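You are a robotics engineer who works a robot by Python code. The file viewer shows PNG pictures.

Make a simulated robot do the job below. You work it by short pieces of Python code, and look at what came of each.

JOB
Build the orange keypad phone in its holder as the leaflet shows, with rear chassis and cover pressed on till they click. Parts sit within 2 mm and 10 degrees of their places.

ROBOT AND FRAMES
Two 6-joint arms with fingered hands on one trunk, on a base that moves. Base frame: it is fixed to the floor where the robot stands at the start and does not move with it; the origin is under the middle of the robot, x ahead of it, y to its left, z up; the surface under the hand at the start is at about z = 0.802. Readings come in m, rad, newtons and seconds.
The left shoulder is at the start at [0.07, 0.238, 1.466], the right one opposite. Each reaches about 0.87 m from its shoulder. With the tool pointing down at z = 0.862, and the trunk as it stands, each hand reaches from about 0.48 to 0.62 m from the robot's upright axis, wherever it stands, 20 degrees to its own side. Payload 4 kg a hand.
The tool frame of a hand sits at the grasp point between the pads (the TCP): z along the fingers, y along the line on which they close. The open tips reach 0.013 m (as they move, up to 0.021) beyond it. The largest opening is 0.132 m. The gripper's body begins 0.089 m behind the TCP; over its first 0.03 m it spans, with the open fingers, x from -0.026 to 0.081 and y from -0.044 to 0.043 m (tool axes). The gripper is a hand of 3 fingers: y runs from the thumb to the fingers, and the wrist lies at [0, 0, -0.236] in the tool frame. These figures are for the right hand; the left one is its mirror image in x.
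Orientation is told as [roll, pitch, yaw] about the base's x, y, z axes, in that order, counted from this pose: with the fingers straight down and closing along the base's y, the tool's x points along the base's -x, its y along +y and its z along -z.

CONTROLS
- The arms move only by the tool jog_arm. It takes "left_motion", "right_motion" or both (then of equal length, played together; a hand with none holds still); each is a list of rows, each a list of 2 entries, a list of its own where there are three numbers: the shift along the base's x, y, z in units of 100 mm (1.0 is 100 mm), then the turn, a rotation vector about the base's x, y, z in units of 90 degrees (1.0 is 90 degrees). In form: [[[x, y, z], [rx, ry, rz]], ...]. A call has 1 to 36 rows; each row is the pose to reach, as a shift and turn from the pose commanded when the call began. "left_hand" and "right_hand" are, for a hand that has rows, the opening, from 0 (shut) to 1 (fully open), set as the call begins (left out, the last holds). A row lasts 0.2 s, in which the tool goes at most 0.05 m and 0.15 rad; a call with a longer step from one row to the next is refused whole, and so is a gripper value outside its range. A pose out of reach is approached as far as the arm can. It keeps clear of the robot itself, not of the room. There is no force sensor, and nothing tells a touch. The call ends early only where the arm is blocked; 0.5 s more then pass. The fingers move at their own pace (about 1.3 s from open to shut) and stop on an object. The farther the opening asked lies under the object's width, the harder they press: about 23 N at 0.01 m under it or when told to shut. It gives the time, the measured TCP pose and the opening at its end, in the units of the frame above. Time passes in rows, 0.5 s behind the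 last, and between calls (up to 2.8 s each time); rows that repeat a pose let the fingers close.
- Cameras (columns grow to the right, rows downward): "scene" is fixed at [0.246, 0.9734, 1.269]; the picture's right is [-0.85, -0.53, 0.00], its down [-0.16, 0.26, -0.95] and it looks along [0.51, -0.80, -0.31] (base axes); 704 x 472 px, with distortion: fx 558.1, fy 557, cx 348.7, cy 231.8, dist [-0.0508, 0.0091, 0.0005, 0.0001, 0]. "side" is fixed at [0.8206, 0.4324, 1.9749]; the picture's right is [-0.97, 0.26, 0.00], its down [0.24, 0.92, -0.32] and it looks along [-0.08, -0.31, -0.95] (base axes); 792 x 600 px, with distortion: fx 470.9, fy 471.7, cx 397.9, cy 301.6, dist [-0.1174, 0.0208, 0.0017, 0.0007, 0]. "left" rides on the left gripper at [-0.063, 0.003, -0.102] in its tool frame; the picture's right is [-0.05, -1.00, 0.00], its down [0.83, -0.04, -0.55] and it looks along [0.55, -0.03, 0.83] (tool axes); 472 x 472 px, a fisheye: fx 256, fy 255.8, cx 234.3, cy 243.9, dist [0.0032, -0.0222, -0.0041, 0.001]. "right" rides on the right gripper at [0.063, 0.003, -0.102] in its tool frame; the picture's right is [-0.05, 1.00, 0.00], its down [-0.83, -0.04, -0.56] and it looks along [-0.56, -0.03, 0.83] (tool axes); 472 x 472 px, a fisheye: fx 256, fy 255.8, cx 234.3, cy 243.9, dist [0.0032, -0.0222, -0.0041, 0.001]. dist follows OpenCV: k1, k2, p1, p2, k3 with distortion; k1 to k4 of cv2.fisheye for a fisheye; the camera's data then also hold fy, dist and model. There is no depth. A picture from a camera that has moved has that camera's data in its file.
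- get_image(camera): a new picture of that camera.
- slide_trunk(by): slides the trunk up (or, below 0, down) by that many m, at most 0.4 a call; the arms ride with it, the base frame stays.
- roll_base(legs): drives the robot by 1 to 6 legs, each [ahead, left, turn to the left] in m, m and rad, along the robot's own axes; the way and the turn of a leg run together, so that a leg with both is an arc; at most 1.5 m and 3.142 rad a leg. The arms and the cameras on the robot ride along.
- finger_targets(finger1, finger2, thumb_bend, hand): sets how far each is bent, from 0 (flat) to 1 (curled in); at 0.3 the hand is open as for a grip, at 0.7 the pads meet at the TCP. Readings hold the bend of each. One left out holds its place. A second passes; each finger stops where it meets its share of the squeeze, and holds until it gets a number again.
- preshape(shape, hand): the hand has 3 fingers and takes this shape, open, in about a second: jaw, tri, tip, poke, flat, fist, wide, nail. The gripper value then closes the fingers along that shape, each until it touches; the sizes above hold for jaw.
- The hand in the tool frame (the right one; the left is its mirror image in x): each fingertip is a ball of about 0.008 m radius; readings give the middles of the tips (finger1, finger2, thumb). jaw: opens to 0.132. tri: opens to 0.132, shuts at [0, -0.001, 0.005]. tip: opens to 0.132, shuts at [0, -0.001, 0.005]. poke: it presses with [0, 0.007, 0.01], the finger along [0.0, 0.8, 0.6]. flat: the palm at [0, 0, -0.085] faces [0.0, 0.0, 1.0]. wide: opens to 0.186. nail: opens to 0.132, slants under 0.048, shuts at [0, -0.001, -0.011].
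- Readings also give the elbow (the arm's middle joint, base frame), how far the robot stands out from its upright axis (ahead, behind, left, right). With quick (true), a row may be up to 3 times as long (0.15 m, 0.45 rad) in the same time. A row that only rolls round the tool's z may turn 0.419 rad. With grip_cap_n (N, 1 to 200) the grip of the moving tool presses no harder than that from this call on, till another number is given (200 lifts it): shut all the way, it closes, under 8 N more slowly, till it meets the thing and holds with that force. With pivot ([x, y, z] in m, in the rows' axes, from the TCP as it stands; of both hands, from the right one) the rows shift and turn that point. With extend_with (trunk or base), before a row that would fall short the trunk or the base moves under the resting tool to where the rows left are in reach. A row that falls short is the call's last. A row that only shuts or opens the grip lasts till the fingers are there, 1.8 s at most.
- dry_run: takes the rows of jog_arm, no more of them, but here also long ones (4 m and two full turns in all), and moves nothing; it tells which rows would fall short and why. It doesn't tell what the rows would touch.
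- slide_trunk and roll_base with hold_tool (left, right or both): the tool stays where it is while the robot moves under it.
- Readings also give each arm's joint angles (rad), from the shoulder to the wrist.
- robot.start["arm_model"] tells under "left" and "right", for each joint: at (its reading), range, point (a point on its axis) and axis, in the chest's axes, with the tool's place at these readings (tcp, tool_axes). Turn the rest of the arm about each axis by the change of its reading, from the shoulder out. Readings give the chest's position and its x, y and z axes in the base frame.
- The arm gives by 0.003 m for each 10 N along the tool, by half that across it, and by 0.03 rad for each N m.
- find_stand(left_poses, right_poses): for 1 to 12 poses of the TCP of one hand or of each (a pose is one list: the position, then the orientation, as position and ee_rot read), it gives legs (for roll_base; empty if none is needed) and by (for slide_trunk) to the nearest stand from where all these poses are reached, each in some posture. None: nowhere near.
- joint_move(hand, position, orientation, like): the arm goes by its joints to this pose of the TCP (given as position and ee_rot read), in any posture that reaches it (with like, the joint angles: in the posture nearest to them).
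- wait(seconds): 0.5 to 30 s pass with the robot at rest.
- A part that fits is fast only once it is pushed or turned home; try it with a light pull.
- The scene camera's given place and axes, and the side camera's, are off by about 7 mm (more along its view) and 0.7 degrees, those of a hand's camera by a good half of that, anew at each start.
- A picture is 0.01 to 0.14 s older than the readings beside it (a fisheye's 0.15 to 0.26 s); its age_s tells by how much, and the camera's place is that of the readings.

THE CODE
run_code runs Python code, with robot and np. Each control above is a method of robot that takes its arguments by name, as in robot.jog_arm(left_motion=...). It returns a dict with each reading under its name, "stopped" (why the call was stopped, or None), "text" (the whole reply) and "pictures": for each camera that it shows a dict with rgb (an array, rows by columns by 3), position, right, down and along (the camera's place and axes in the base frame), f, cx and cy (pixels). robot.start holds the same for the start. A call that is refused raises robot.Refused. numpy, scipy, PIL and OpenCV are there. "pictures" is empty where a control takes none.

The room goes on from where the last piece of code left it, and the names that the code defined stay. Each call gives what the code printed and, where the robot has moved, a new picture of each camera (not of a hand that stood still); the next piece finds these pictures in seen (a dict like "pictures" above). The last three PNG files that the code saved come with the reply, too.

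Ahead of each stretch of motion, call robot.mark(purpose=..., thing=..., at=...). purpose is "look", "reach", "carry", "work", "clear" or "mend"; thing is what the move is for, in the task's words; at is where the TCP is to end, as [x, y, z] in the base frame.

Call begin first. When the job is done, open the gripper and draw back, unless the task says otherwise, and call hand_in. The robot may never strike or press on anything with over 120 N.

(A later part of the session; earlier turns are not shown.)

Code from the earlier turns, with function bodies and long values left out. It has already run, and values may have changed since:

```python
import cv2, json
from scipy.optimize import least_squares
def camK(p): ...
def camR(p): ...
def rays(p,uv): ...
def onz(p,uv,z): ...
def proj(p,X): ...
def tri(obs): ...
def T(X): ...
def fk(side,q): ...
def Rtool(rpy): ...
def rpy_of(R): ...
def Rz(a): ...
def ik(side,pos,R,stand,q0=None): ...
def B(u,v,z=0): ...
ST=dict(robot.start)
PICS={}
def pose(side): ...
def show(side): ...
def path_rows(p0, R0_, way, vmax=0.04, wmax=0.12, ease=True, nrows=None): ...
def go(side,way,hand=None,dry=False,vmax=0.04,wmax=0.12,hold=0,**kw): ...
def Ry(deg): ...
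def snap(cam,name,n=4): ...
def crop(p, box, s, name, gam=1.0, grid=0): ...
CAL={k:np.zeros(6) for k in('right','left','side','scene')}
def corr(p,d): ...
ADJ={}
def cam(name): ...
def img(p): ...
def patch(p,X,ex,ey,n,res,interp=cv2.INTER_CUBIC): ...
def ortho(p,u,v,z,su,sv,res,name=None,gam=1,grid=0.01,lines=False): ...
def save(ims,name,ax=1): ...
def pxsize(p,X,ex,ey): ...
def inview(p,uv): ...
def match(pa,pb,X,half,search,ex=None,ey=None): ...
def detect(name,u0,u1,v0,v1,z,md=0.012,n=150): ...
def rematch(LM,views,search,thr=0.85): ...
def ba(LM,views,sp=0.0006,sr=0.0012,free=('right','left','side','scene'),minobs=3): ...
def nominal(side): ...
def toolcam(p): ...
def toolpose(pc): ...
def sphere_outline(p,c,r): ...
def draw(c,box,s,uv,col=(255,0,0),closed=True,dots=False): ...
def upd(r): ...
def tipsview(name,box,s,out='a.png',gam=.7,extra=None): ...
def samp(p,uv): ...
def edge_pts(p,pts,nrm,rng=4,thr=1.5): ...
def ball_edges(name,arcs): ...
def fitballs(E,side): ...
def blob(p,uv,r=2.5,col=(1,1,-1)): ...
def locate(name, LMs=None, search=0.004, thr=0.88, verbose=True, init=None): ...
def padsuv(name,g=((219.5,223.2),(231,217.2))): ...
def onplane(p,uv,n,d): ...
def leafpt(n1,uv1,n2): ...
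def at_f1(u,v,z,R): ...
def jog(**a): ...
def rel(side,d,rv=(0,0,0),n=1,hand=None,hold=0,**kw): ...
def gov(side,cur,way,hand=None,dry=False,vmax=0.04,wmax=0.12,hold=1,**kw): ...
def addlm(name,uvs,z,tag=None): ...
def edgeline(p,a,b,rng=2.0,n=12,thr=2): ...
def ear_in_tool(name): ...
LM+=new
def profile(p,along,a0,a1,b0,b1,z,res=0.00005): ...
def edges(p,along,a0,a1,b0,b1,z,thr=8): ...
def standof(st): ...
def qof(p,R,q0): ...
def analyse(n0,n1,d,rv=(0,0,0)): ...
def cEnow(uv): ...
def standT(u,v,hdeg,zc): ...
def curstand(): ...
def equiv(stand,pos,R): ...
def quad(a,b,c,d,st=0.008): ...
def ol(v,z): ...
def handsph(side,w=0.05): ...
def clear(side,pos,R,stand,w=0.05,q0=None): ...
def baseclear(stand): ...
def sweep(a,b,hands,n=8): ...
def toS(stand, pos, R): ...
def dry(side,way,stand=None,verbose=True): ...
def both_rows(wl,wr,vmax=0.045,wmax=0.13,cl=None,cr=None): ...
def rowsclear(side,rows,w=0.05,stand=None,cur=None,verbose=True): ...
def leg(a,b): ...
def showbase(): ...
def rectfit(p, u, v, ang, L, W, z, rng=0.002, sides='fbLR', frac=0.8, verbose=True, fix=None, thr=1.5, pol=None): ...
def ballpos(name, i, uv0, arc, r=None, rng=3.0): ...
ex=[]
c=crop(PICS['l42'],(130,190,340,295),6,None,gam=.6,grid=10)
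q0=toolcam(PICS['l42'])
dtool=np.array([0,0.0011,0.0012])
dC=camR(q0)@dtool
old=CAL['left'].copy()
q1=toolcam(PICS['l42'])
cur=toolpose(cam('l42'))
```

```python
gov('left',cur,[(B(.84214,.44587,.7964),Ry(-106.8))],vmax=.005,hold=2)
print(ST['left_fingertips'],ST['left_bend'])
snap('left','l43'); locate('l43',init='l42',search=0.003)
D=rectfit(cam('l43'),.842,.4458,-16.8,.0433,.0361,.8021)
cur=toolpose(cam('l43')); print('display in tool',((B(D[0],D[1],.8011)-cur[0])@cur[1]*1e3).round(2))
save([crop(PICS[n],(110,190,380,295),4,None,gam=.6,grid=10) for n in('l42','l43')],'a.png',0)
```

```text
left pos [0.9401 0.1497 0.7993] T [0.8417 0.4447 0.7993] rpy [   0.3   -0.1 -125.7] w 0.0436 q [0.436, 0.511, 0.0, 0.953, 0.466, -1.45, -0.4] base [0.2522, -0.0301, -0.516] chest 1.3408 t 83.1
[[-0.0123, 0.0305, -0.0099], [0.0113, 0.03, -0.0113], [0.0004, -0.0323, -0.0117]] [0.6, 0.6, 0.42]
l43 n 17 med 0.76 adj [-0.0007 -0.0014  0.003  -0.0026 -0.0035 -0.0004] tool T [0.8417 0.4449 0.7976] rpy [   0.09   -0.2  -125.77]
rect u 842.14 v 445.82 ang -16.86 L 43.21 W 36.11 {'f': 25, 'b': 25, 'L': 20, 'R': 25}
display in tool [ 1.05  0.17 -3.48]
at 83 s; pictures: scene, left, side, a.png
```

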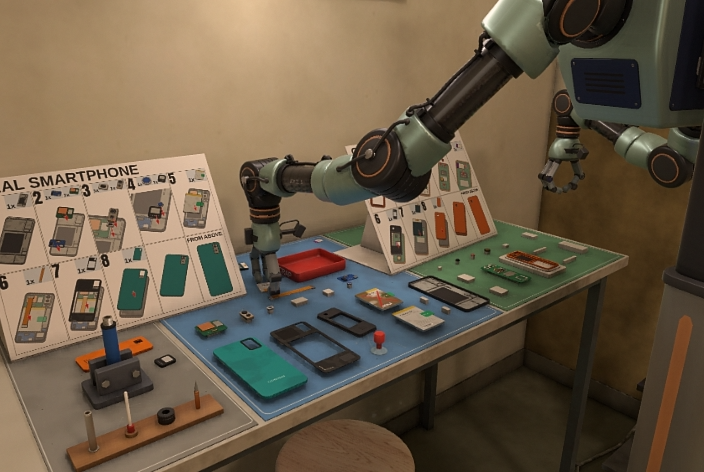

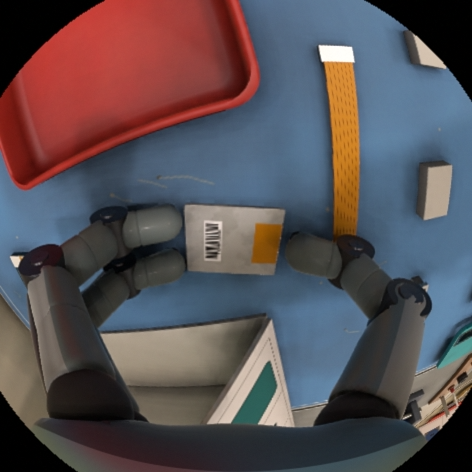

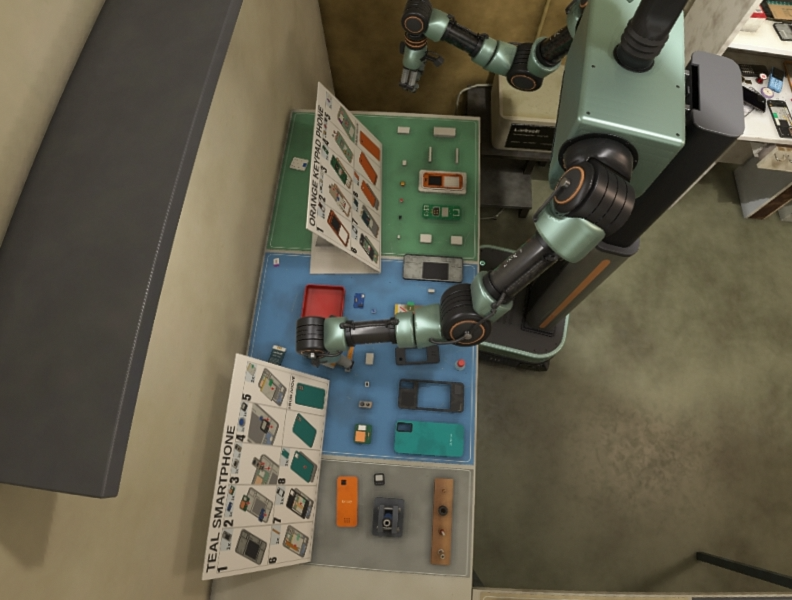

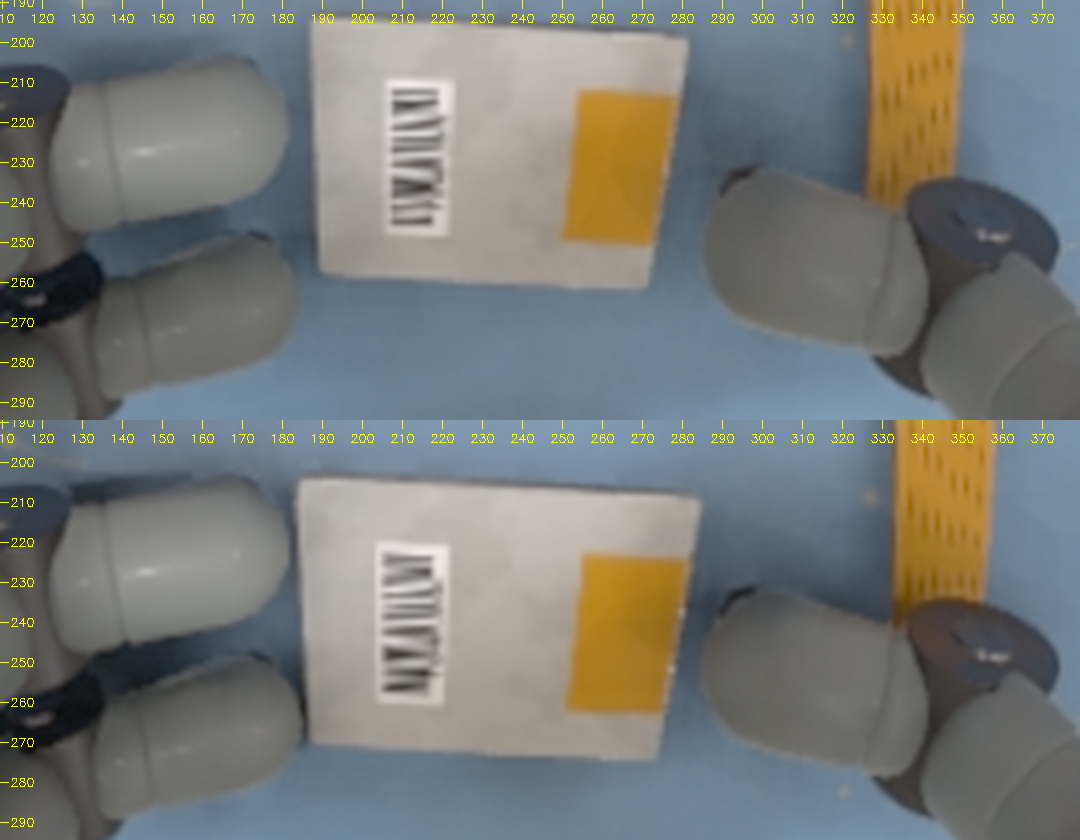

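```python
rel('left',[0,0,-.0008],hand=0.0,hold=5,grip_cap_n=5)
print(ST['left_fingertips'],ST['left_bend'])
snap('left','l44'); locate('l44',init='l43',search=0.003)
save([crop(PICS[n],(110,190,380,295),4,None,gam=.6,grid=10) for n in('l43','l44')],'a.png',0)
```

```text
left pos [0.9421 0.1491 0.7987] T [0.8438 0.4448 0.7987] rpy [   0.4   -0.1 -125.8] w 0.0369 q [0.438, 0.51, 0.0, 0.948, 0.464, -1.447, -0.401] base [0.2522, -0.0302, -0.516] chest 1.3408 t 84.7
[[-0.0118, 0.0267, -0.011], [0.0113, 0.0257, -0.0106], [0.0002, -0.028, -0.0113]] [0.63, 0.63, 0.47]
l44 n 15 med 0.78 adj [-0.0001 -0.0007  0.0017 -0.0018 -0.0052  0.0028] tool T [0.842  0.4447 0.797 ] rpy [   0.22   -0.12 -125.63]
at 85 s; pictures: scene, left, side, a.png
```

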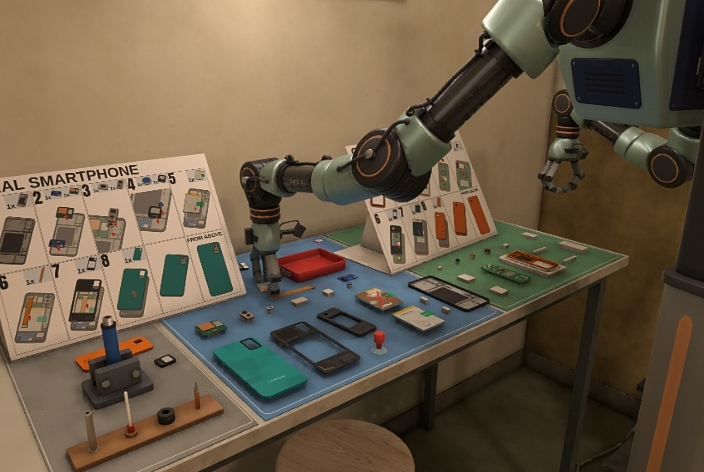

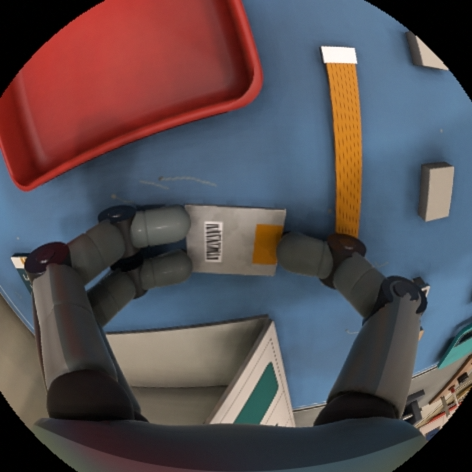

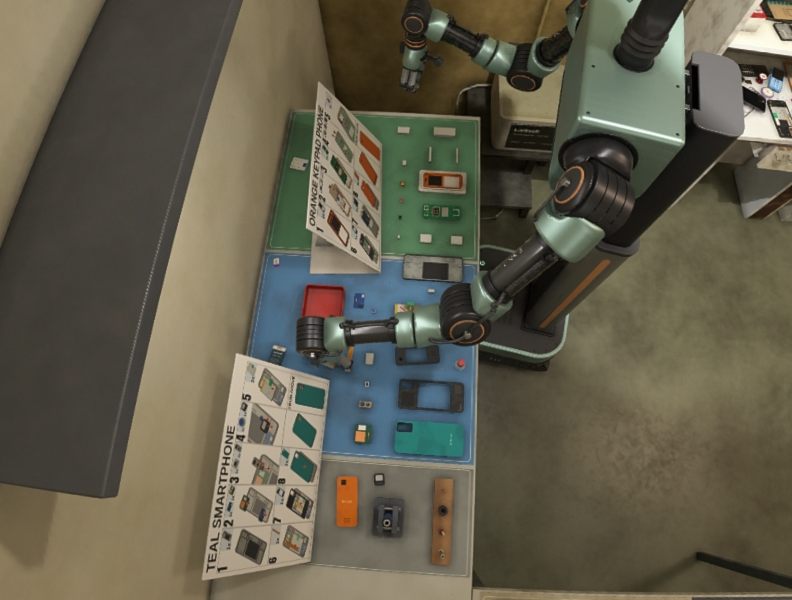

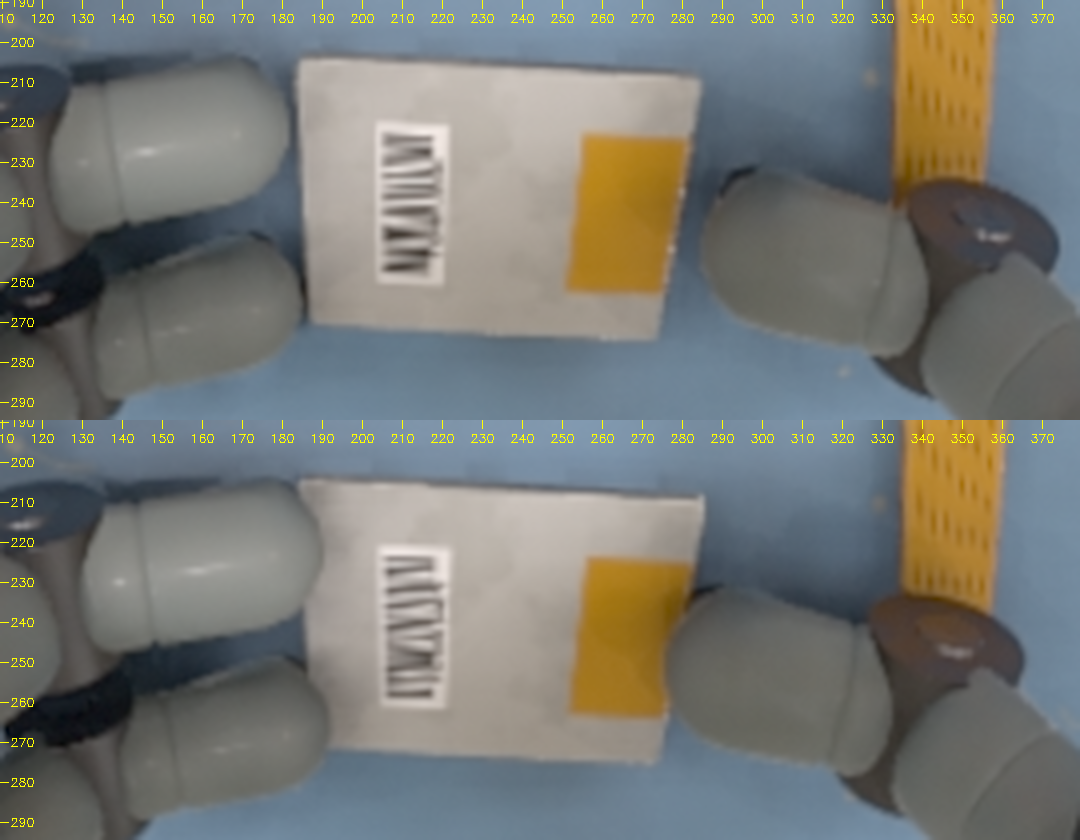

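```python
for l in LM:
    if l.get('tag')=='display': l['gone']=True
robot.mark(purpose='carry',thing='display',at=B(.593,-.093,.814).tolist())
rel('left',[0,0,.024],n=3,hold=1)
snap('left','l45')
save([crop(PICS[n],(110,170,380,295),4,None,gam=.6,grid=10) for n in('l44','l45')],'a.png',0)
```

```text
left pos [0.941  0.1489 0.8211] T [0.8428 0.4442 0.8211] rpy [   0.2   -0.1 -125.8] w 0.0363 q [0.417, 0.534, 0.0, 1.044, 0.487, -1.518, -0.37] base [0.2522, -0.0301, -0.516] chest 1.3408 t 86.0
at 86 s; pictures: scene, left, side, a.png
```

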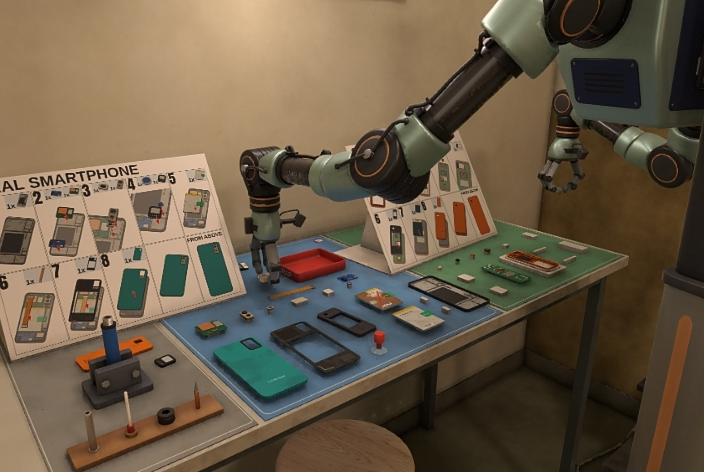

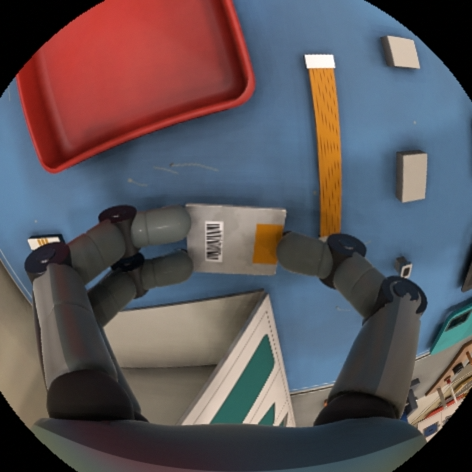

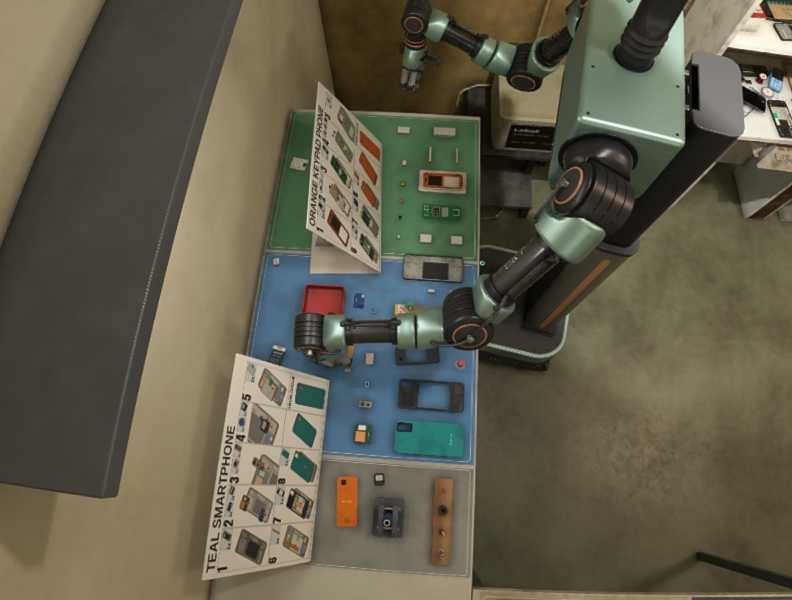

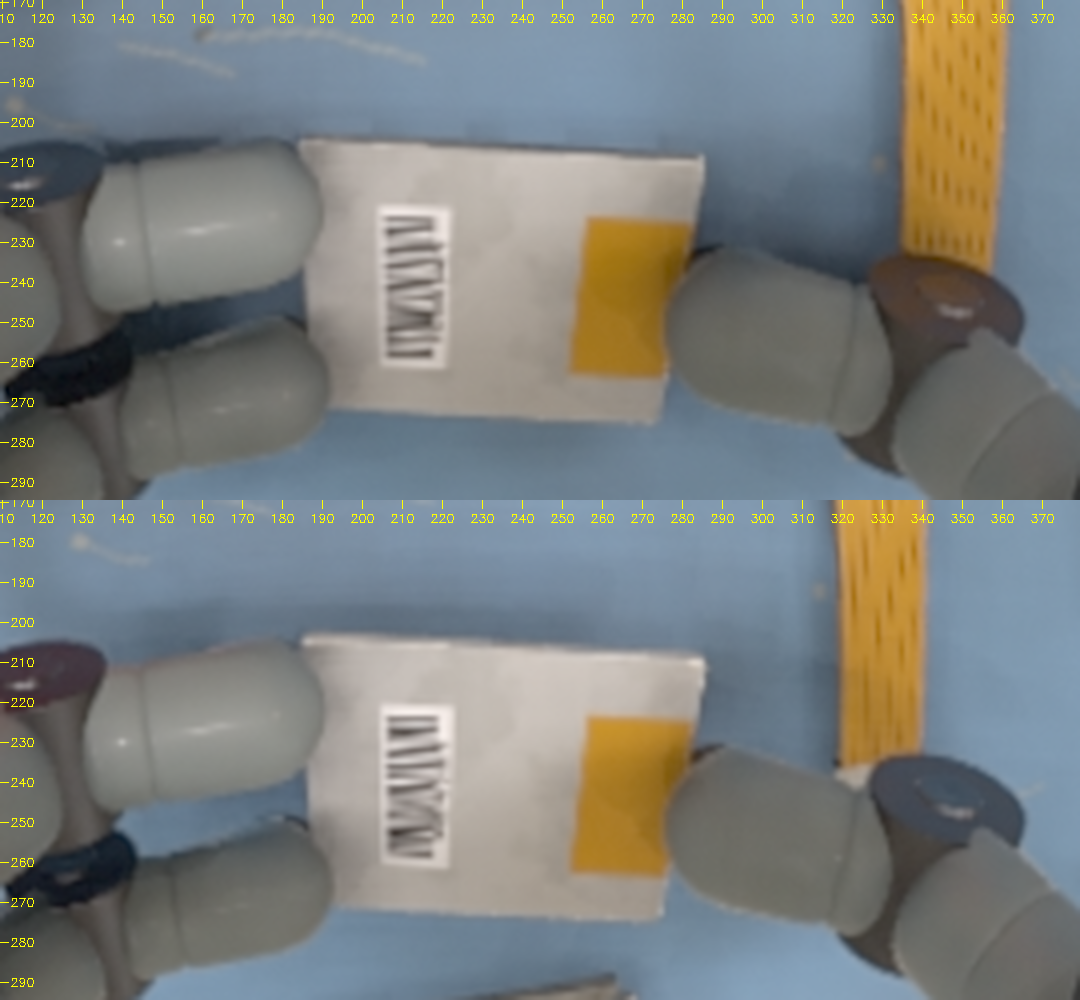

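```python
WL=standT(.06,.04,-38,1.3408)
pp,Rp=toS(WL,B(.593,-.093,.875),Ry(-90)); print(T(pp),np.degrees(rpy_of(Rp)))
p0,R0_=pose('left')
way=[(p0+B(-.005,0,.035),R0_),(B(.79,.39,.875),Ry(-88)),(pp,Rp)]
rows=path_rows(p0,R0_,way,.035,.12); rowsclear('left',rows,.04); print(robot.dry_run(left_motion=rows)['text'][:200])
def sweep(a,b,hands,n=8):
    lg=leg(a,b)
    for t in np.linspace(0,1,n):
        th=lg[2]*t; d=np.array(lg[:2])*t
        if abs(th)>1e-5: d=np.array([[np.sin(th),-(1-np.cos(th))],[1-np.cos(th),np.sin(th)]])/th@d
        xy=np.array(a[:2])+Rz(a[2])[:2,:2]@d; st=(xy[0],xy[1],a[2]+th,a[3]*(1-t)+b[3]*t); o=[]
        for side,(p,R,w) in hands.items():
            Rr=Rz(st[2]-a[2]); pp=Rr@(p-[a[0],a[1],a[3]])+[st[0],st[1],st[3]]
            c,q,e=clear(side,pp,Rr@R,st,w,np.array(ST[side+'_joint angles'])); o.append((side[0],T(pp).round(3).tolist(),float(c[0]),c[1],c[2]))
        bc=baseclear(st); print(round(t,2),bc[0],float(bc[1]),o)
sweep(curstand(),WL,{'left':(pp,Rp,.04),'right':pose('right')+(.012,)})
```

```text
[0.7832 0.1785 0.875 ] [  0.       0.     -81.5646]
left 12 rows; min clear (np.float64(-0.007), 'orange', 13) row 11 ikerr 0.0 q6 min -1.89 q2 min -0.04 elbow min 1.1 q7 -0.35 0.66
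every row is in reach
left fingertips at the last pose, as now bent (base frame): [[0.826, -0.09, 0.887], [0.823, -0.066, 0.887], [0.772, -0.086, 0.888]]
0.0 stool 0.073 [('l', [0.783, 0.178, 0.875], -0.007, 'orange', 13), ('r', [0.67, -0.353, 0.916], 0.146, 'orange', 3)]
0.14 stool 0.099 [('l', [0.764, 0.135, 0.875], -0.012, 'orange', 6), ('r', [0.615, -0.388, 0.916], 0.204, 'orange', 3)]
0.29 stool 0.126 [('l', [0.742, 0.092, 0.875], -0.011, 'orange', 4), ('r', [0.558, -0.42, 0.916], 0.261, 'orange', 3)]
0.43 stool 0.153 [('l', [0.718, 0.051, 0.875], 0.004, 'orange', 3), ('r', [0.499, -0.447, 0.916], 0.318, 'orange', 3)]
0.57 stool 0.18 [('l', [0.69, 0.012, 0.875], 0.03, 'orange', 3), ('r', [0.438, -0.47, 0.916], 0.358, 'rwall', 12)]
0.71 stool 0.206 [('l', [0.66, -0.025, 0.875], 0.059, 'orange', 3), ('r', [0.376, -0.489, 0.916], 0.339, 'rwall', 12)]
0.86 oven1 0.197 [('l', [0.628, -0.06, 0.875], 0.09, 'orange', 4), ('r', [0.313, -0.504, 0.916], 0.324, 'rwall', 12)]
1.0 oven1 0.198 [('l', [0.593, -0.093, 0.875], 0.121, 'orange', 4), ('r', [0.248, -0.514, 0.916], 0.314, 'rwall', 12)]
at 86 s; pictures: scene, side
```

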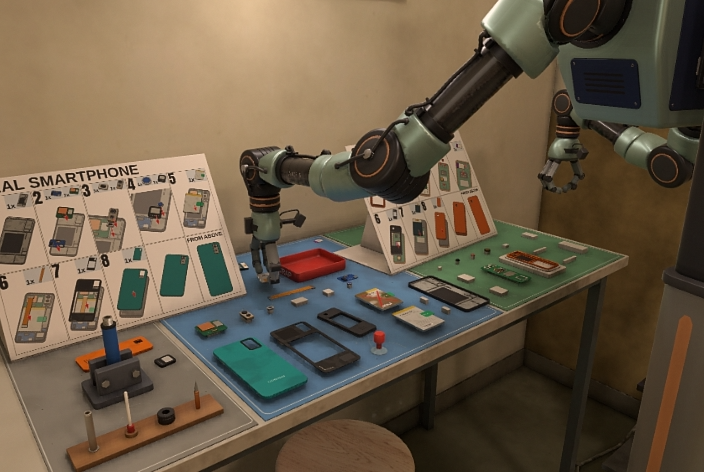

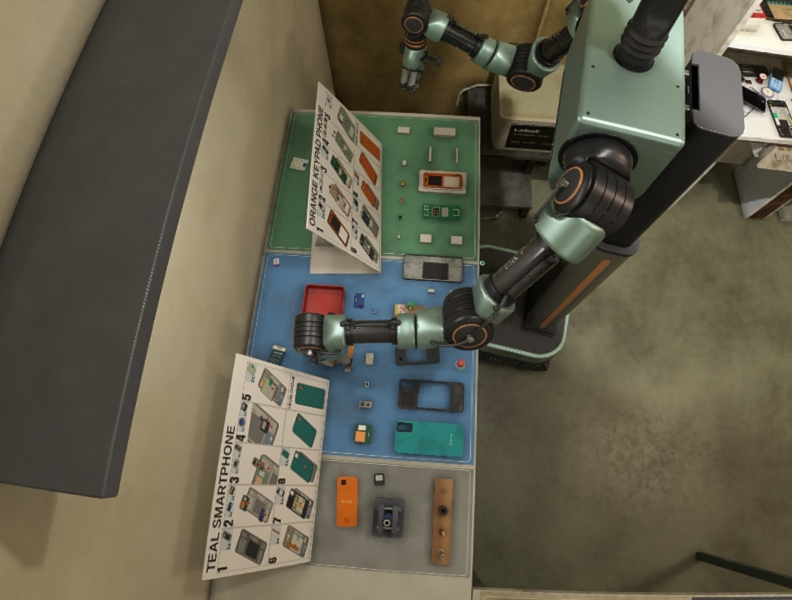

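```python
def relp(stand,x,y,z): return np.array([stand[0],stand[1],0])+Rz(stand[2])@np.array([x,y,0])+[0,0,z]
cs=curstand()
pp=relp(cs,.47,.35,.872); Rp=Rtool([0,0,cs[2]+np.radians(-70)]); print(T(pp))
way=[(p0+B(-.004,0,.03),R0_),(pp,Rp)]
rows=path_rows(p0,R0_,way,.03,.12); rowsclear('left',rows,.04); print(robot.dry_run(left_motion=rows)['text'][:100])
A_=standT(.13,.06,-17,1.3408)
sweep(cs,A_,{'left':(pp,Rp,.04)},4)
Rr=Rz(A_[2]-cs[2]); sweep(A_,WL,{'left':(relp(A_,.47,.35,.872),Rr@Rp,.04)},5)
print('single'); sweep(cs,WL,{'left':(pp,Rp,.04)},7)
print(leg(cs,A_),leg(A_,WL))
```

```text
[0.7755 0.3088 0.872 ]
left 8 rows; min clear (np.float64(0.024), 'orange', 13) row 7 ikerr 0.0 q6 min -1.84 q2 min 0.35 elbow min 1.09 q7 -0.35 0.37
every row is in reach
left fingertips at the last pose, as now bent (base frame): [[0.857, 0.028, 0.
0.0 stool 0.073 [('l', [0.776, 0.309, 0.872], 0.024, 'orange', 13)]
0.33 stool 0.104 [('l', [0.745, 0.291, 0.872], 0.04, 'orange', 13)]
0.67 stool 0.135 [('l', [0.714, 0.273, 0.872], 0.046, 'orange', 3)]
1.0 stool 0.166 [('l', [0.682, 0.257, 0.872], 0.043, 'orange', 3)]
0.0 stool 0.166 [('l', [0.682, 0.257, 0.872], 0.043, 'orange', 3)]
0.25 stool 0.186 [('l', [0.681, 0.199, 0.872], 0.026, 'orange', 4)]
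0.5 stool 0.209 [('l', [0.674, 0.14, 0.872], 0.034, 'orange', 4)]
0.75 oven1 0.204 [('l', [0.663, 0.083, 0.872], 0.048, 'orange', 4)]
1.0 oven1 0.198 [('l', [0.646, 0.026, 0.872], 0.067, 'orange', 4)]
single
0.0 stool 0.073 [('l', [0.776, 0.309, 0.872], 0.024, 'orange', 13)]
0.17 stool 0.104 [('l', [0.764, 0.258, 0.872], 0.026, 'orange', 6)]
0.33 stool 0.135 [('l', [0.747, 0.208, 0.872], -0.007, 'orange', 6)]
0.5 stool 0.166 [('l', [0.728, 0.16, 0.872], -0.012, 'orange', 4)]
0.67 stool 0.197 [('l', [0.704, 0.113, 0.872], 0.011, 'orange', 4)]
0.83 oven1 0.198 [('l', [0.677, 0.069, 0.872], 0.037, 'orange', 4)]
1.0 oven1 0.198 [('l', [0.646, 0.026, 0.872], 0.067, 'orange', 4)]
[-0.1167750259370473, -0.02142103608422568, -0.10882787221396995] [-0.05315280144164416, -0.050343939182138246, -0.36651914291880927]
at 86 s; pictures: scene, side
```

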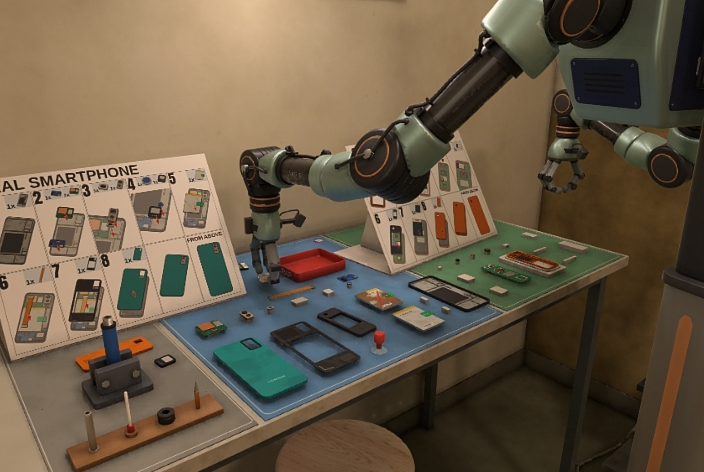

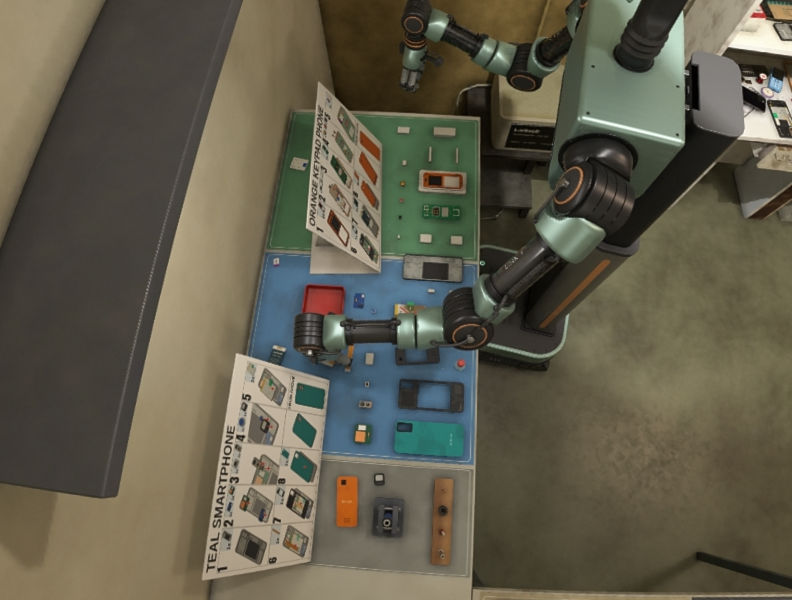

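```python
pp=relp(cs,.41,.36,.865); Rp=Rtool([0,0,cs[2]+np.radians(-70)]); print(T(pp))
way=[(p0+B(-.004,0,.028),R0_),(pp,Rp)]
rows=path_rows(p0,R0_,way,.03,.12); rowsclear('left',rows,.04); print(robot.dry_run(left_motion=rows)['text'][:100])
sweep(cs,WL,{'left':(pp,Rp,.04)},9)
```

```text
[0.7185 0.3299 0.865 ]
left 9 rows; min clear (np.float64(0.033), 'tray', 3) row 0 ikerr 0.0 q6 min -1.8 q2 min 0.47 elbow min 1.08 q7 -0.36 0.47
every row is in reach
left fingertips at the last pose, as now bent (base frame): [[0.81, 0.066, 0.8
0.0 stool 0.073 [('l', [0.718, 0.33, 0.865], 0.063, 'tray', 3)]
0.12 stool 0.096 [('l', [0.711, 0.295, 0.865], 0.068, 'orange', 13)]
0.25 stool 0.119 [('l', [0.702, 0.261, 0.865], 0.034, 'orange', 3)]
0.38 stool 0.143 [('l', [0.69, 0.227, 0.865], 0.015, 'orange', 3)]
0.5 stool 0.166 [('l', [0.677, 0.194, 0.865], 0.026, 'orange', 4)]
0.62 stool 0.19 [('l', [0.662, 0.162, 0.865], 0.041, 'orange', 4)]
0.75 oven1 0.203 [('l', [0.645, 0.13, 0.865], 0.057, 'orange', 4)]
0.88 oven1 0.197 [('l', [0.626, 0.1, 0.865], 0.076, 'orange', 4)]
1.0 oven1 0.198 [('l', [0.605, 0.071, 0.865], 0.096, 'orange', 4)]
at 86 s; pictures: scene, side
```

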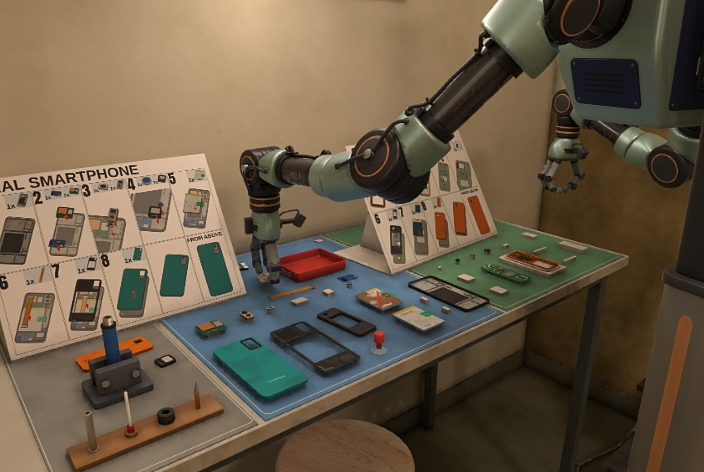

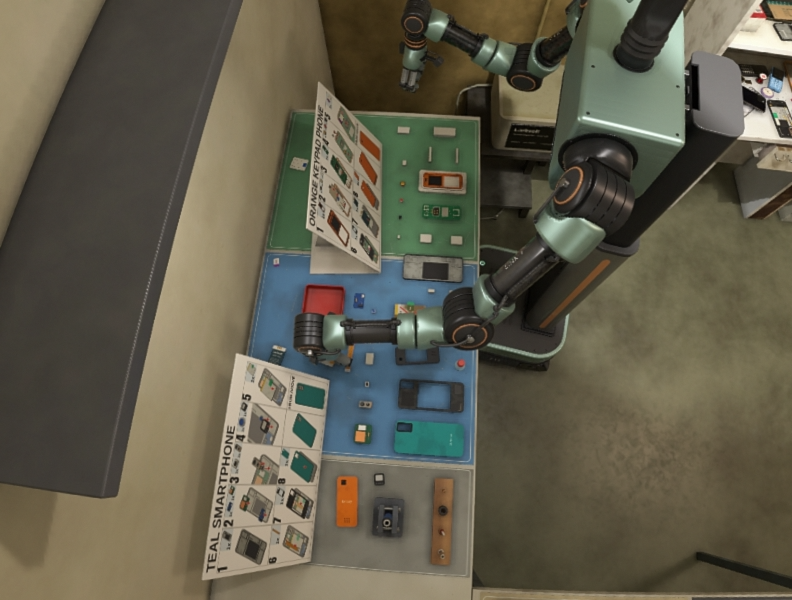

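```python
pp=relp(cs,.385,.335,.865); Rp=Rtool([0,0,cs[2]+np.radians(-65)]); print(T(pp))
way=[(p0+B(-.004,0,.028),R0_),(pp,Rp)]
rows=path_rows(p0,R0_,way,.03,.12); rowsclear('left',rows,.04); t=robot.dry_run(left_motion=rows)['text'][:100]; print(t)
sweep(cs,WL,{'left':(pp,Rp,.04)},9)
if t.startswith('every'):
    jog(left_motion=rows); show('left'); snap('left','l46')
```

```text
[0.6892 0.31   0.865 ]
left 10 rows; min clear (np.float64(0.033), 'tray', 3) row 0 ikerr 0.0 q6 min -1.83 q2 min 0.42 elbow min 1.09 q7 -0.35 0.59
every row is in reach
left fingertips at the last pose, as now bent (base frame): [[0.777, 0.059, 0.
0.0 stool 0.073 [('l', [0.689, 0.31, 0.865], 0.083, 'orange', 13)]
0.12 stool 0.096 [('l', [0.681, 0.277, 0.865], 0.063, 'orange', 3)]
0.25 stool 0.119 [('l', [0.67, 0.244, 0.865], 0.041, 'orange', 3)]
0.38 stool 0.143 [('l', [0.658, 0.212, 0.865], 0.042, 'orange', 3)]
0.5 stool 0.166 [('l', [0.644, 0.181, 0.865], 0.055, 'orange', 4)]
0.62 stool 0.19 [('l', [0.628, 0.151, 0.865], 0.071, 'orange', 4)]
0.75 oven1 0.203 [('l', [0.61, 0.122, 0.865], 0.087, 'orange', 4)]
0.88 oven1 0.197 [('l', [0.591, 0.094, 0.865], 0.106, 'orange', 4)]
1.0 oven1 0.198 [('l', [0.57, 0.067, 0.865], 0.126, 'orange', 4)]
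left pos [0.75   0.0715 0.8649] T [0.6869 0.3094 0.8649] rpy [  0.4  -0.1 -94.4] w 0.0363 q [-0.099, 0.435, 0.0, 1.962, 0.443, -1.819, 0.604] base [0.2522, -0.0301, -0.516] chest 1.3413 t 88.5
at 88 s; pictures: scene, left, side
```

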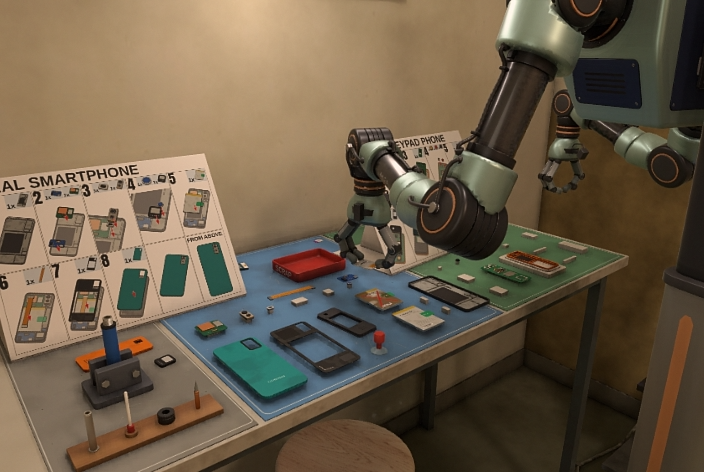

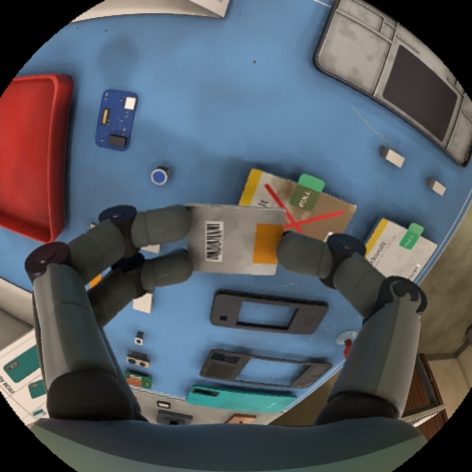

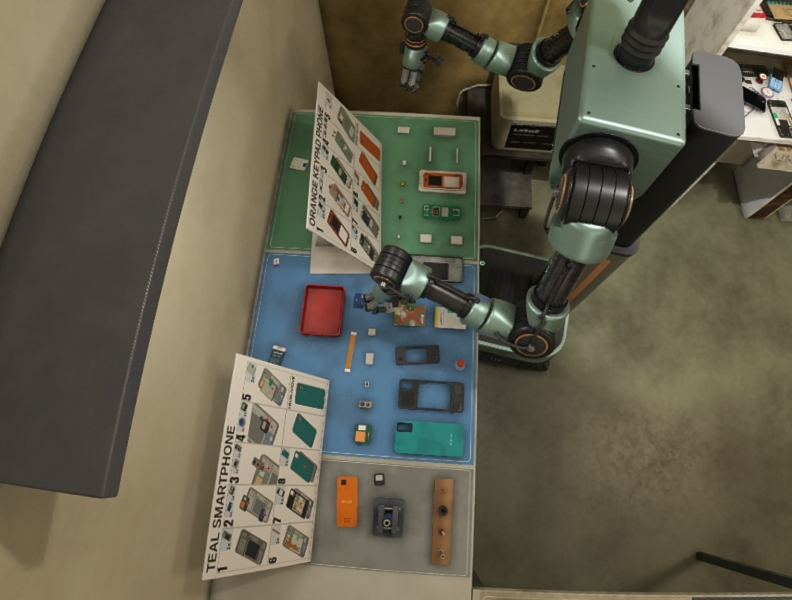

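```python
r=upd(robot.roll_base(legs=[leg(curstand(),WL)])); showbase(); show('left')
snap('left','l47'); locate('l47',search=0.008)
```

```text
stand T [0.0604 0.0411] heading rel -37.12 chest 1.3406 stopped None t 90.8
left pos [ 0.5612 -0.112   0.867 ] T [0.5674 0.0748 0.867 ] rpy [   0.    -0.1 -120.8] w 0.0363 q [-0.096, 0.436, 0.0, 1.958, 0.45, -1.822, 0.602] base [0.0704, 0.0194, -0.976] chest 1.3406 t 90.8
l47 n 131 med 0.29 adj [ 0.0009 -0.0022  0.0001 -0.0043  0.0003 -0.    ] tool T [0.5655 0.0731 0.8647] rpy [   0.09   -0.21 -120.92]
at 91 s; pictures: scene, right, left, side
```

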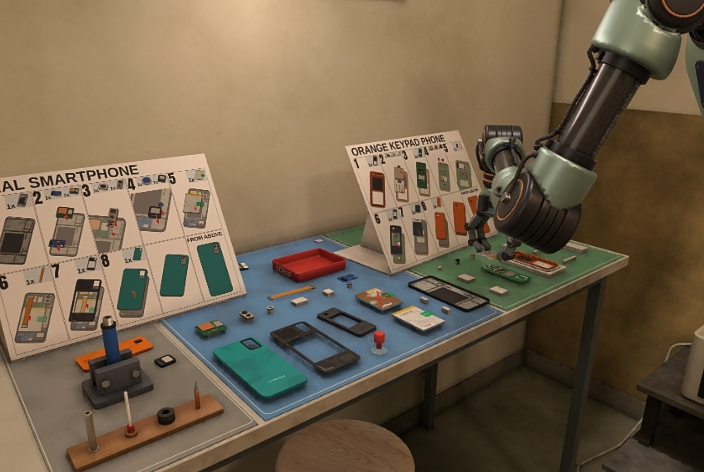

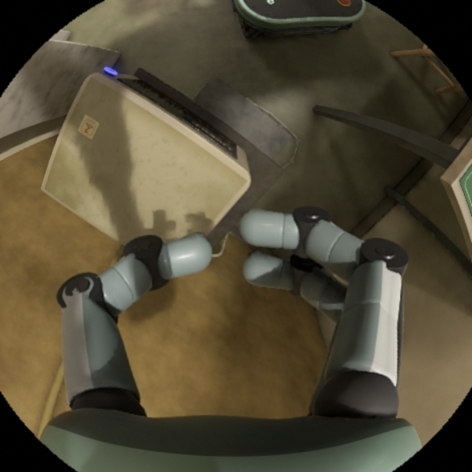

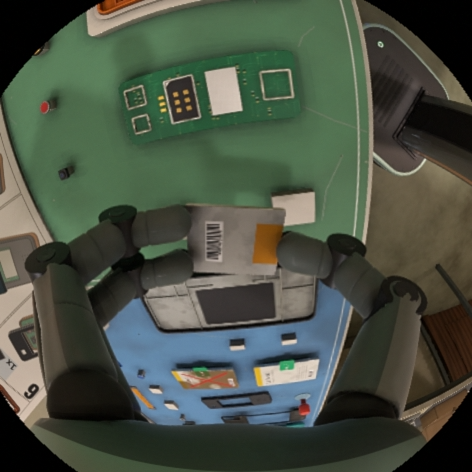

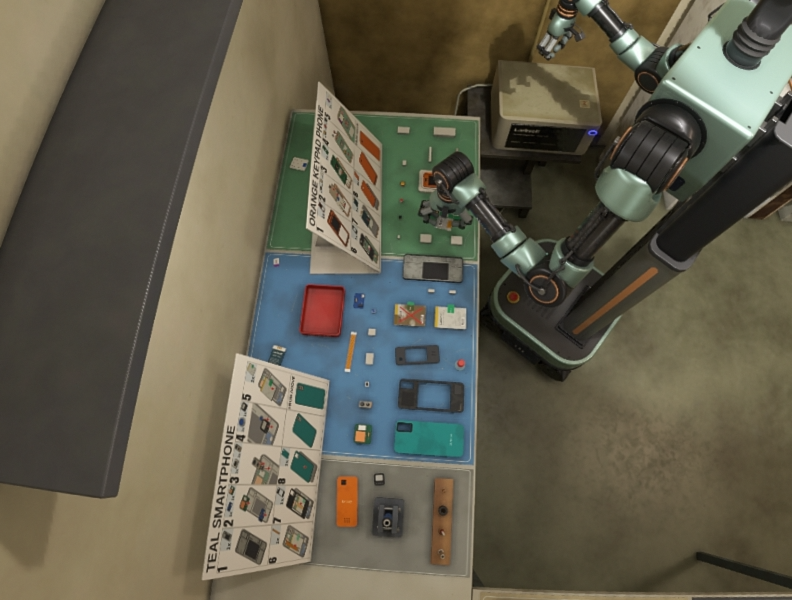

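```python
def handcam(name,psi):
    # the picture's camera with the tool put at the origin, yaw psi
    q=toolcam(PICS[name]); R=Ry(psi); p=dict(q); p['position']=R@q['position']
    for k in('right','down','along'): p[k]=R@q[k]
    return p
for n in('l44','l45','l46','l47'):
    for z in(.0045,.0051): 
        print(n,z,end=' '); H=rectfit(handcam(n,-90),0,0.001,0,.0432,.0361,z,frac=.9,rng=.0015)
ortho(handcam('l47',-90),0,0,.005,.06,.05,.00008,'a.png',grid=.005)
```

```text
l44 0.0045 rect u -0.14 v 1.40 ang -0.09 L 43.27 W 36.29 {'f': 11, 'b': 15, 'L': 24, 'R': 25}
l44 0.0051 rect u -0.13 v 1.01 ang -0.08 L 43.00 W 36.07 {'f': 11, 'b': 15, 'L': 24, 'R': 25}
l45 0.0045 rect u -0.33 v 1.16 ang 0.08 L 43.27 W 36.42 {'f': 9, 'b': 15, 'L': 24, 'R': 19}
l45 0.0051 rect u -0.31 v 0.77 ang 0.05 L 42.98 W 36.20 {'f': 9, 'b': 15, 'L': 24, 'R': 19}
l46 0.0045 rect u -0.42 v 0.72 ang 0.03 L 42.90 W 37.09 {'f': 9, 'b': 13, 'L': 21, 'R': 16}
l46 0.0051 rect u -0.40 v 0.34 ang 0.04 L 42.66 W 36.85 {'f': 9, 'b': 13, 'L': 21, 'R': 18}
l47 0.0045 rect u -0.29 v 1.32 ang 0.23 L 43.00 W 36.07 {'f': 13, 'b': 15, 'L': 22, 'R': 17}
l47 0.0051 rect u -0.27 v 0.93 ang 0.24 L 42.76 W 35.85 {'f': 13, 'b': 15, 'L': 22, 'R': 17}
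at 91 s; pictures: a.png
```

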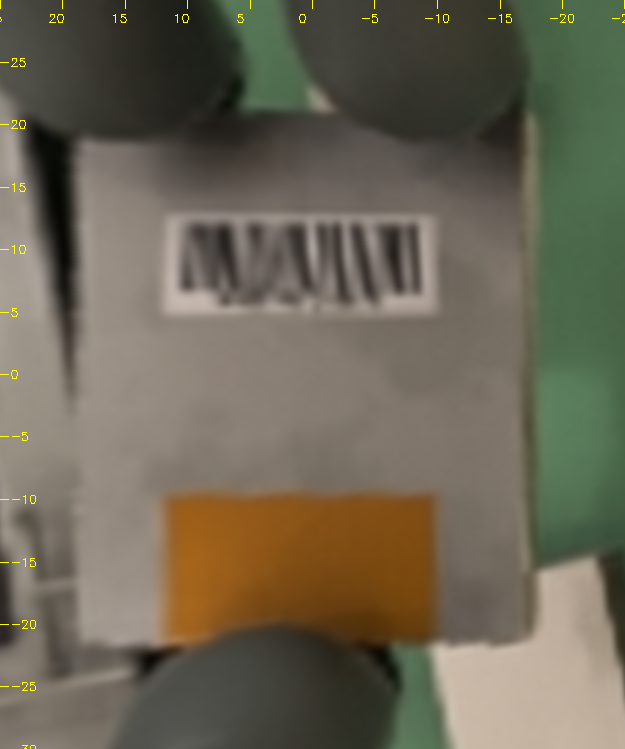

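```python
cur=toolpose(cam('l47'))
way=[(B(.590,-.07,.85),Ry(-92)),(B(.5935,-.0941,.826),Ry(-90))]
rows=path_rows(cur[0],cur[1],way,.03,.12); rowsclear('left',rows,.04,cur=cur); t=robot.dry_run(left_motion=rows)['text'][:100]; print(t)
if t.startswith('every'):
    gov('left',cur,way,vmax=.03,hold=2)
    snap('left','l48'); locate('l48',init='l47',search=0.004)
    ortho(cam('l48'),.58,-.100,.8148,.13,.08,.00012,'a.png',gam=.7,grid=.005)
```

```text
left 8 rows; min clear (np.float64(0.097), 'orange', 4) row 7 ikerr 0.0 q6 min -1.88 q2 min -0.06 elbow min 1.43 q7 0.55 0.66
every row is in reach
left fingertips at the last pose, as now bent (base frame): [[0.555, -0.299, 0
left pos [ 0.533  -0.2788  0.8262] T [ 0.5944 -0.0922  0.8262] rpy [   0.     0.1 -108.7] w 0.0356 q [0.288, -0.045, 0.0, 1.443, -0.045, -1.728, 0.656] base [0.0704, 0.0194, -0.976] chest 1.341 t 93.6
l48 n 71 med 0.19 adj [-0.0011 -0.0019 -0.0005 -0.006  -0.0039 -0.0016] tool T [ 0.5966 -0.0941  0.8257] rpy [  -0.13   -0.24 -108.76]
at 94 s; pictures: scene, left, side, a.png
```

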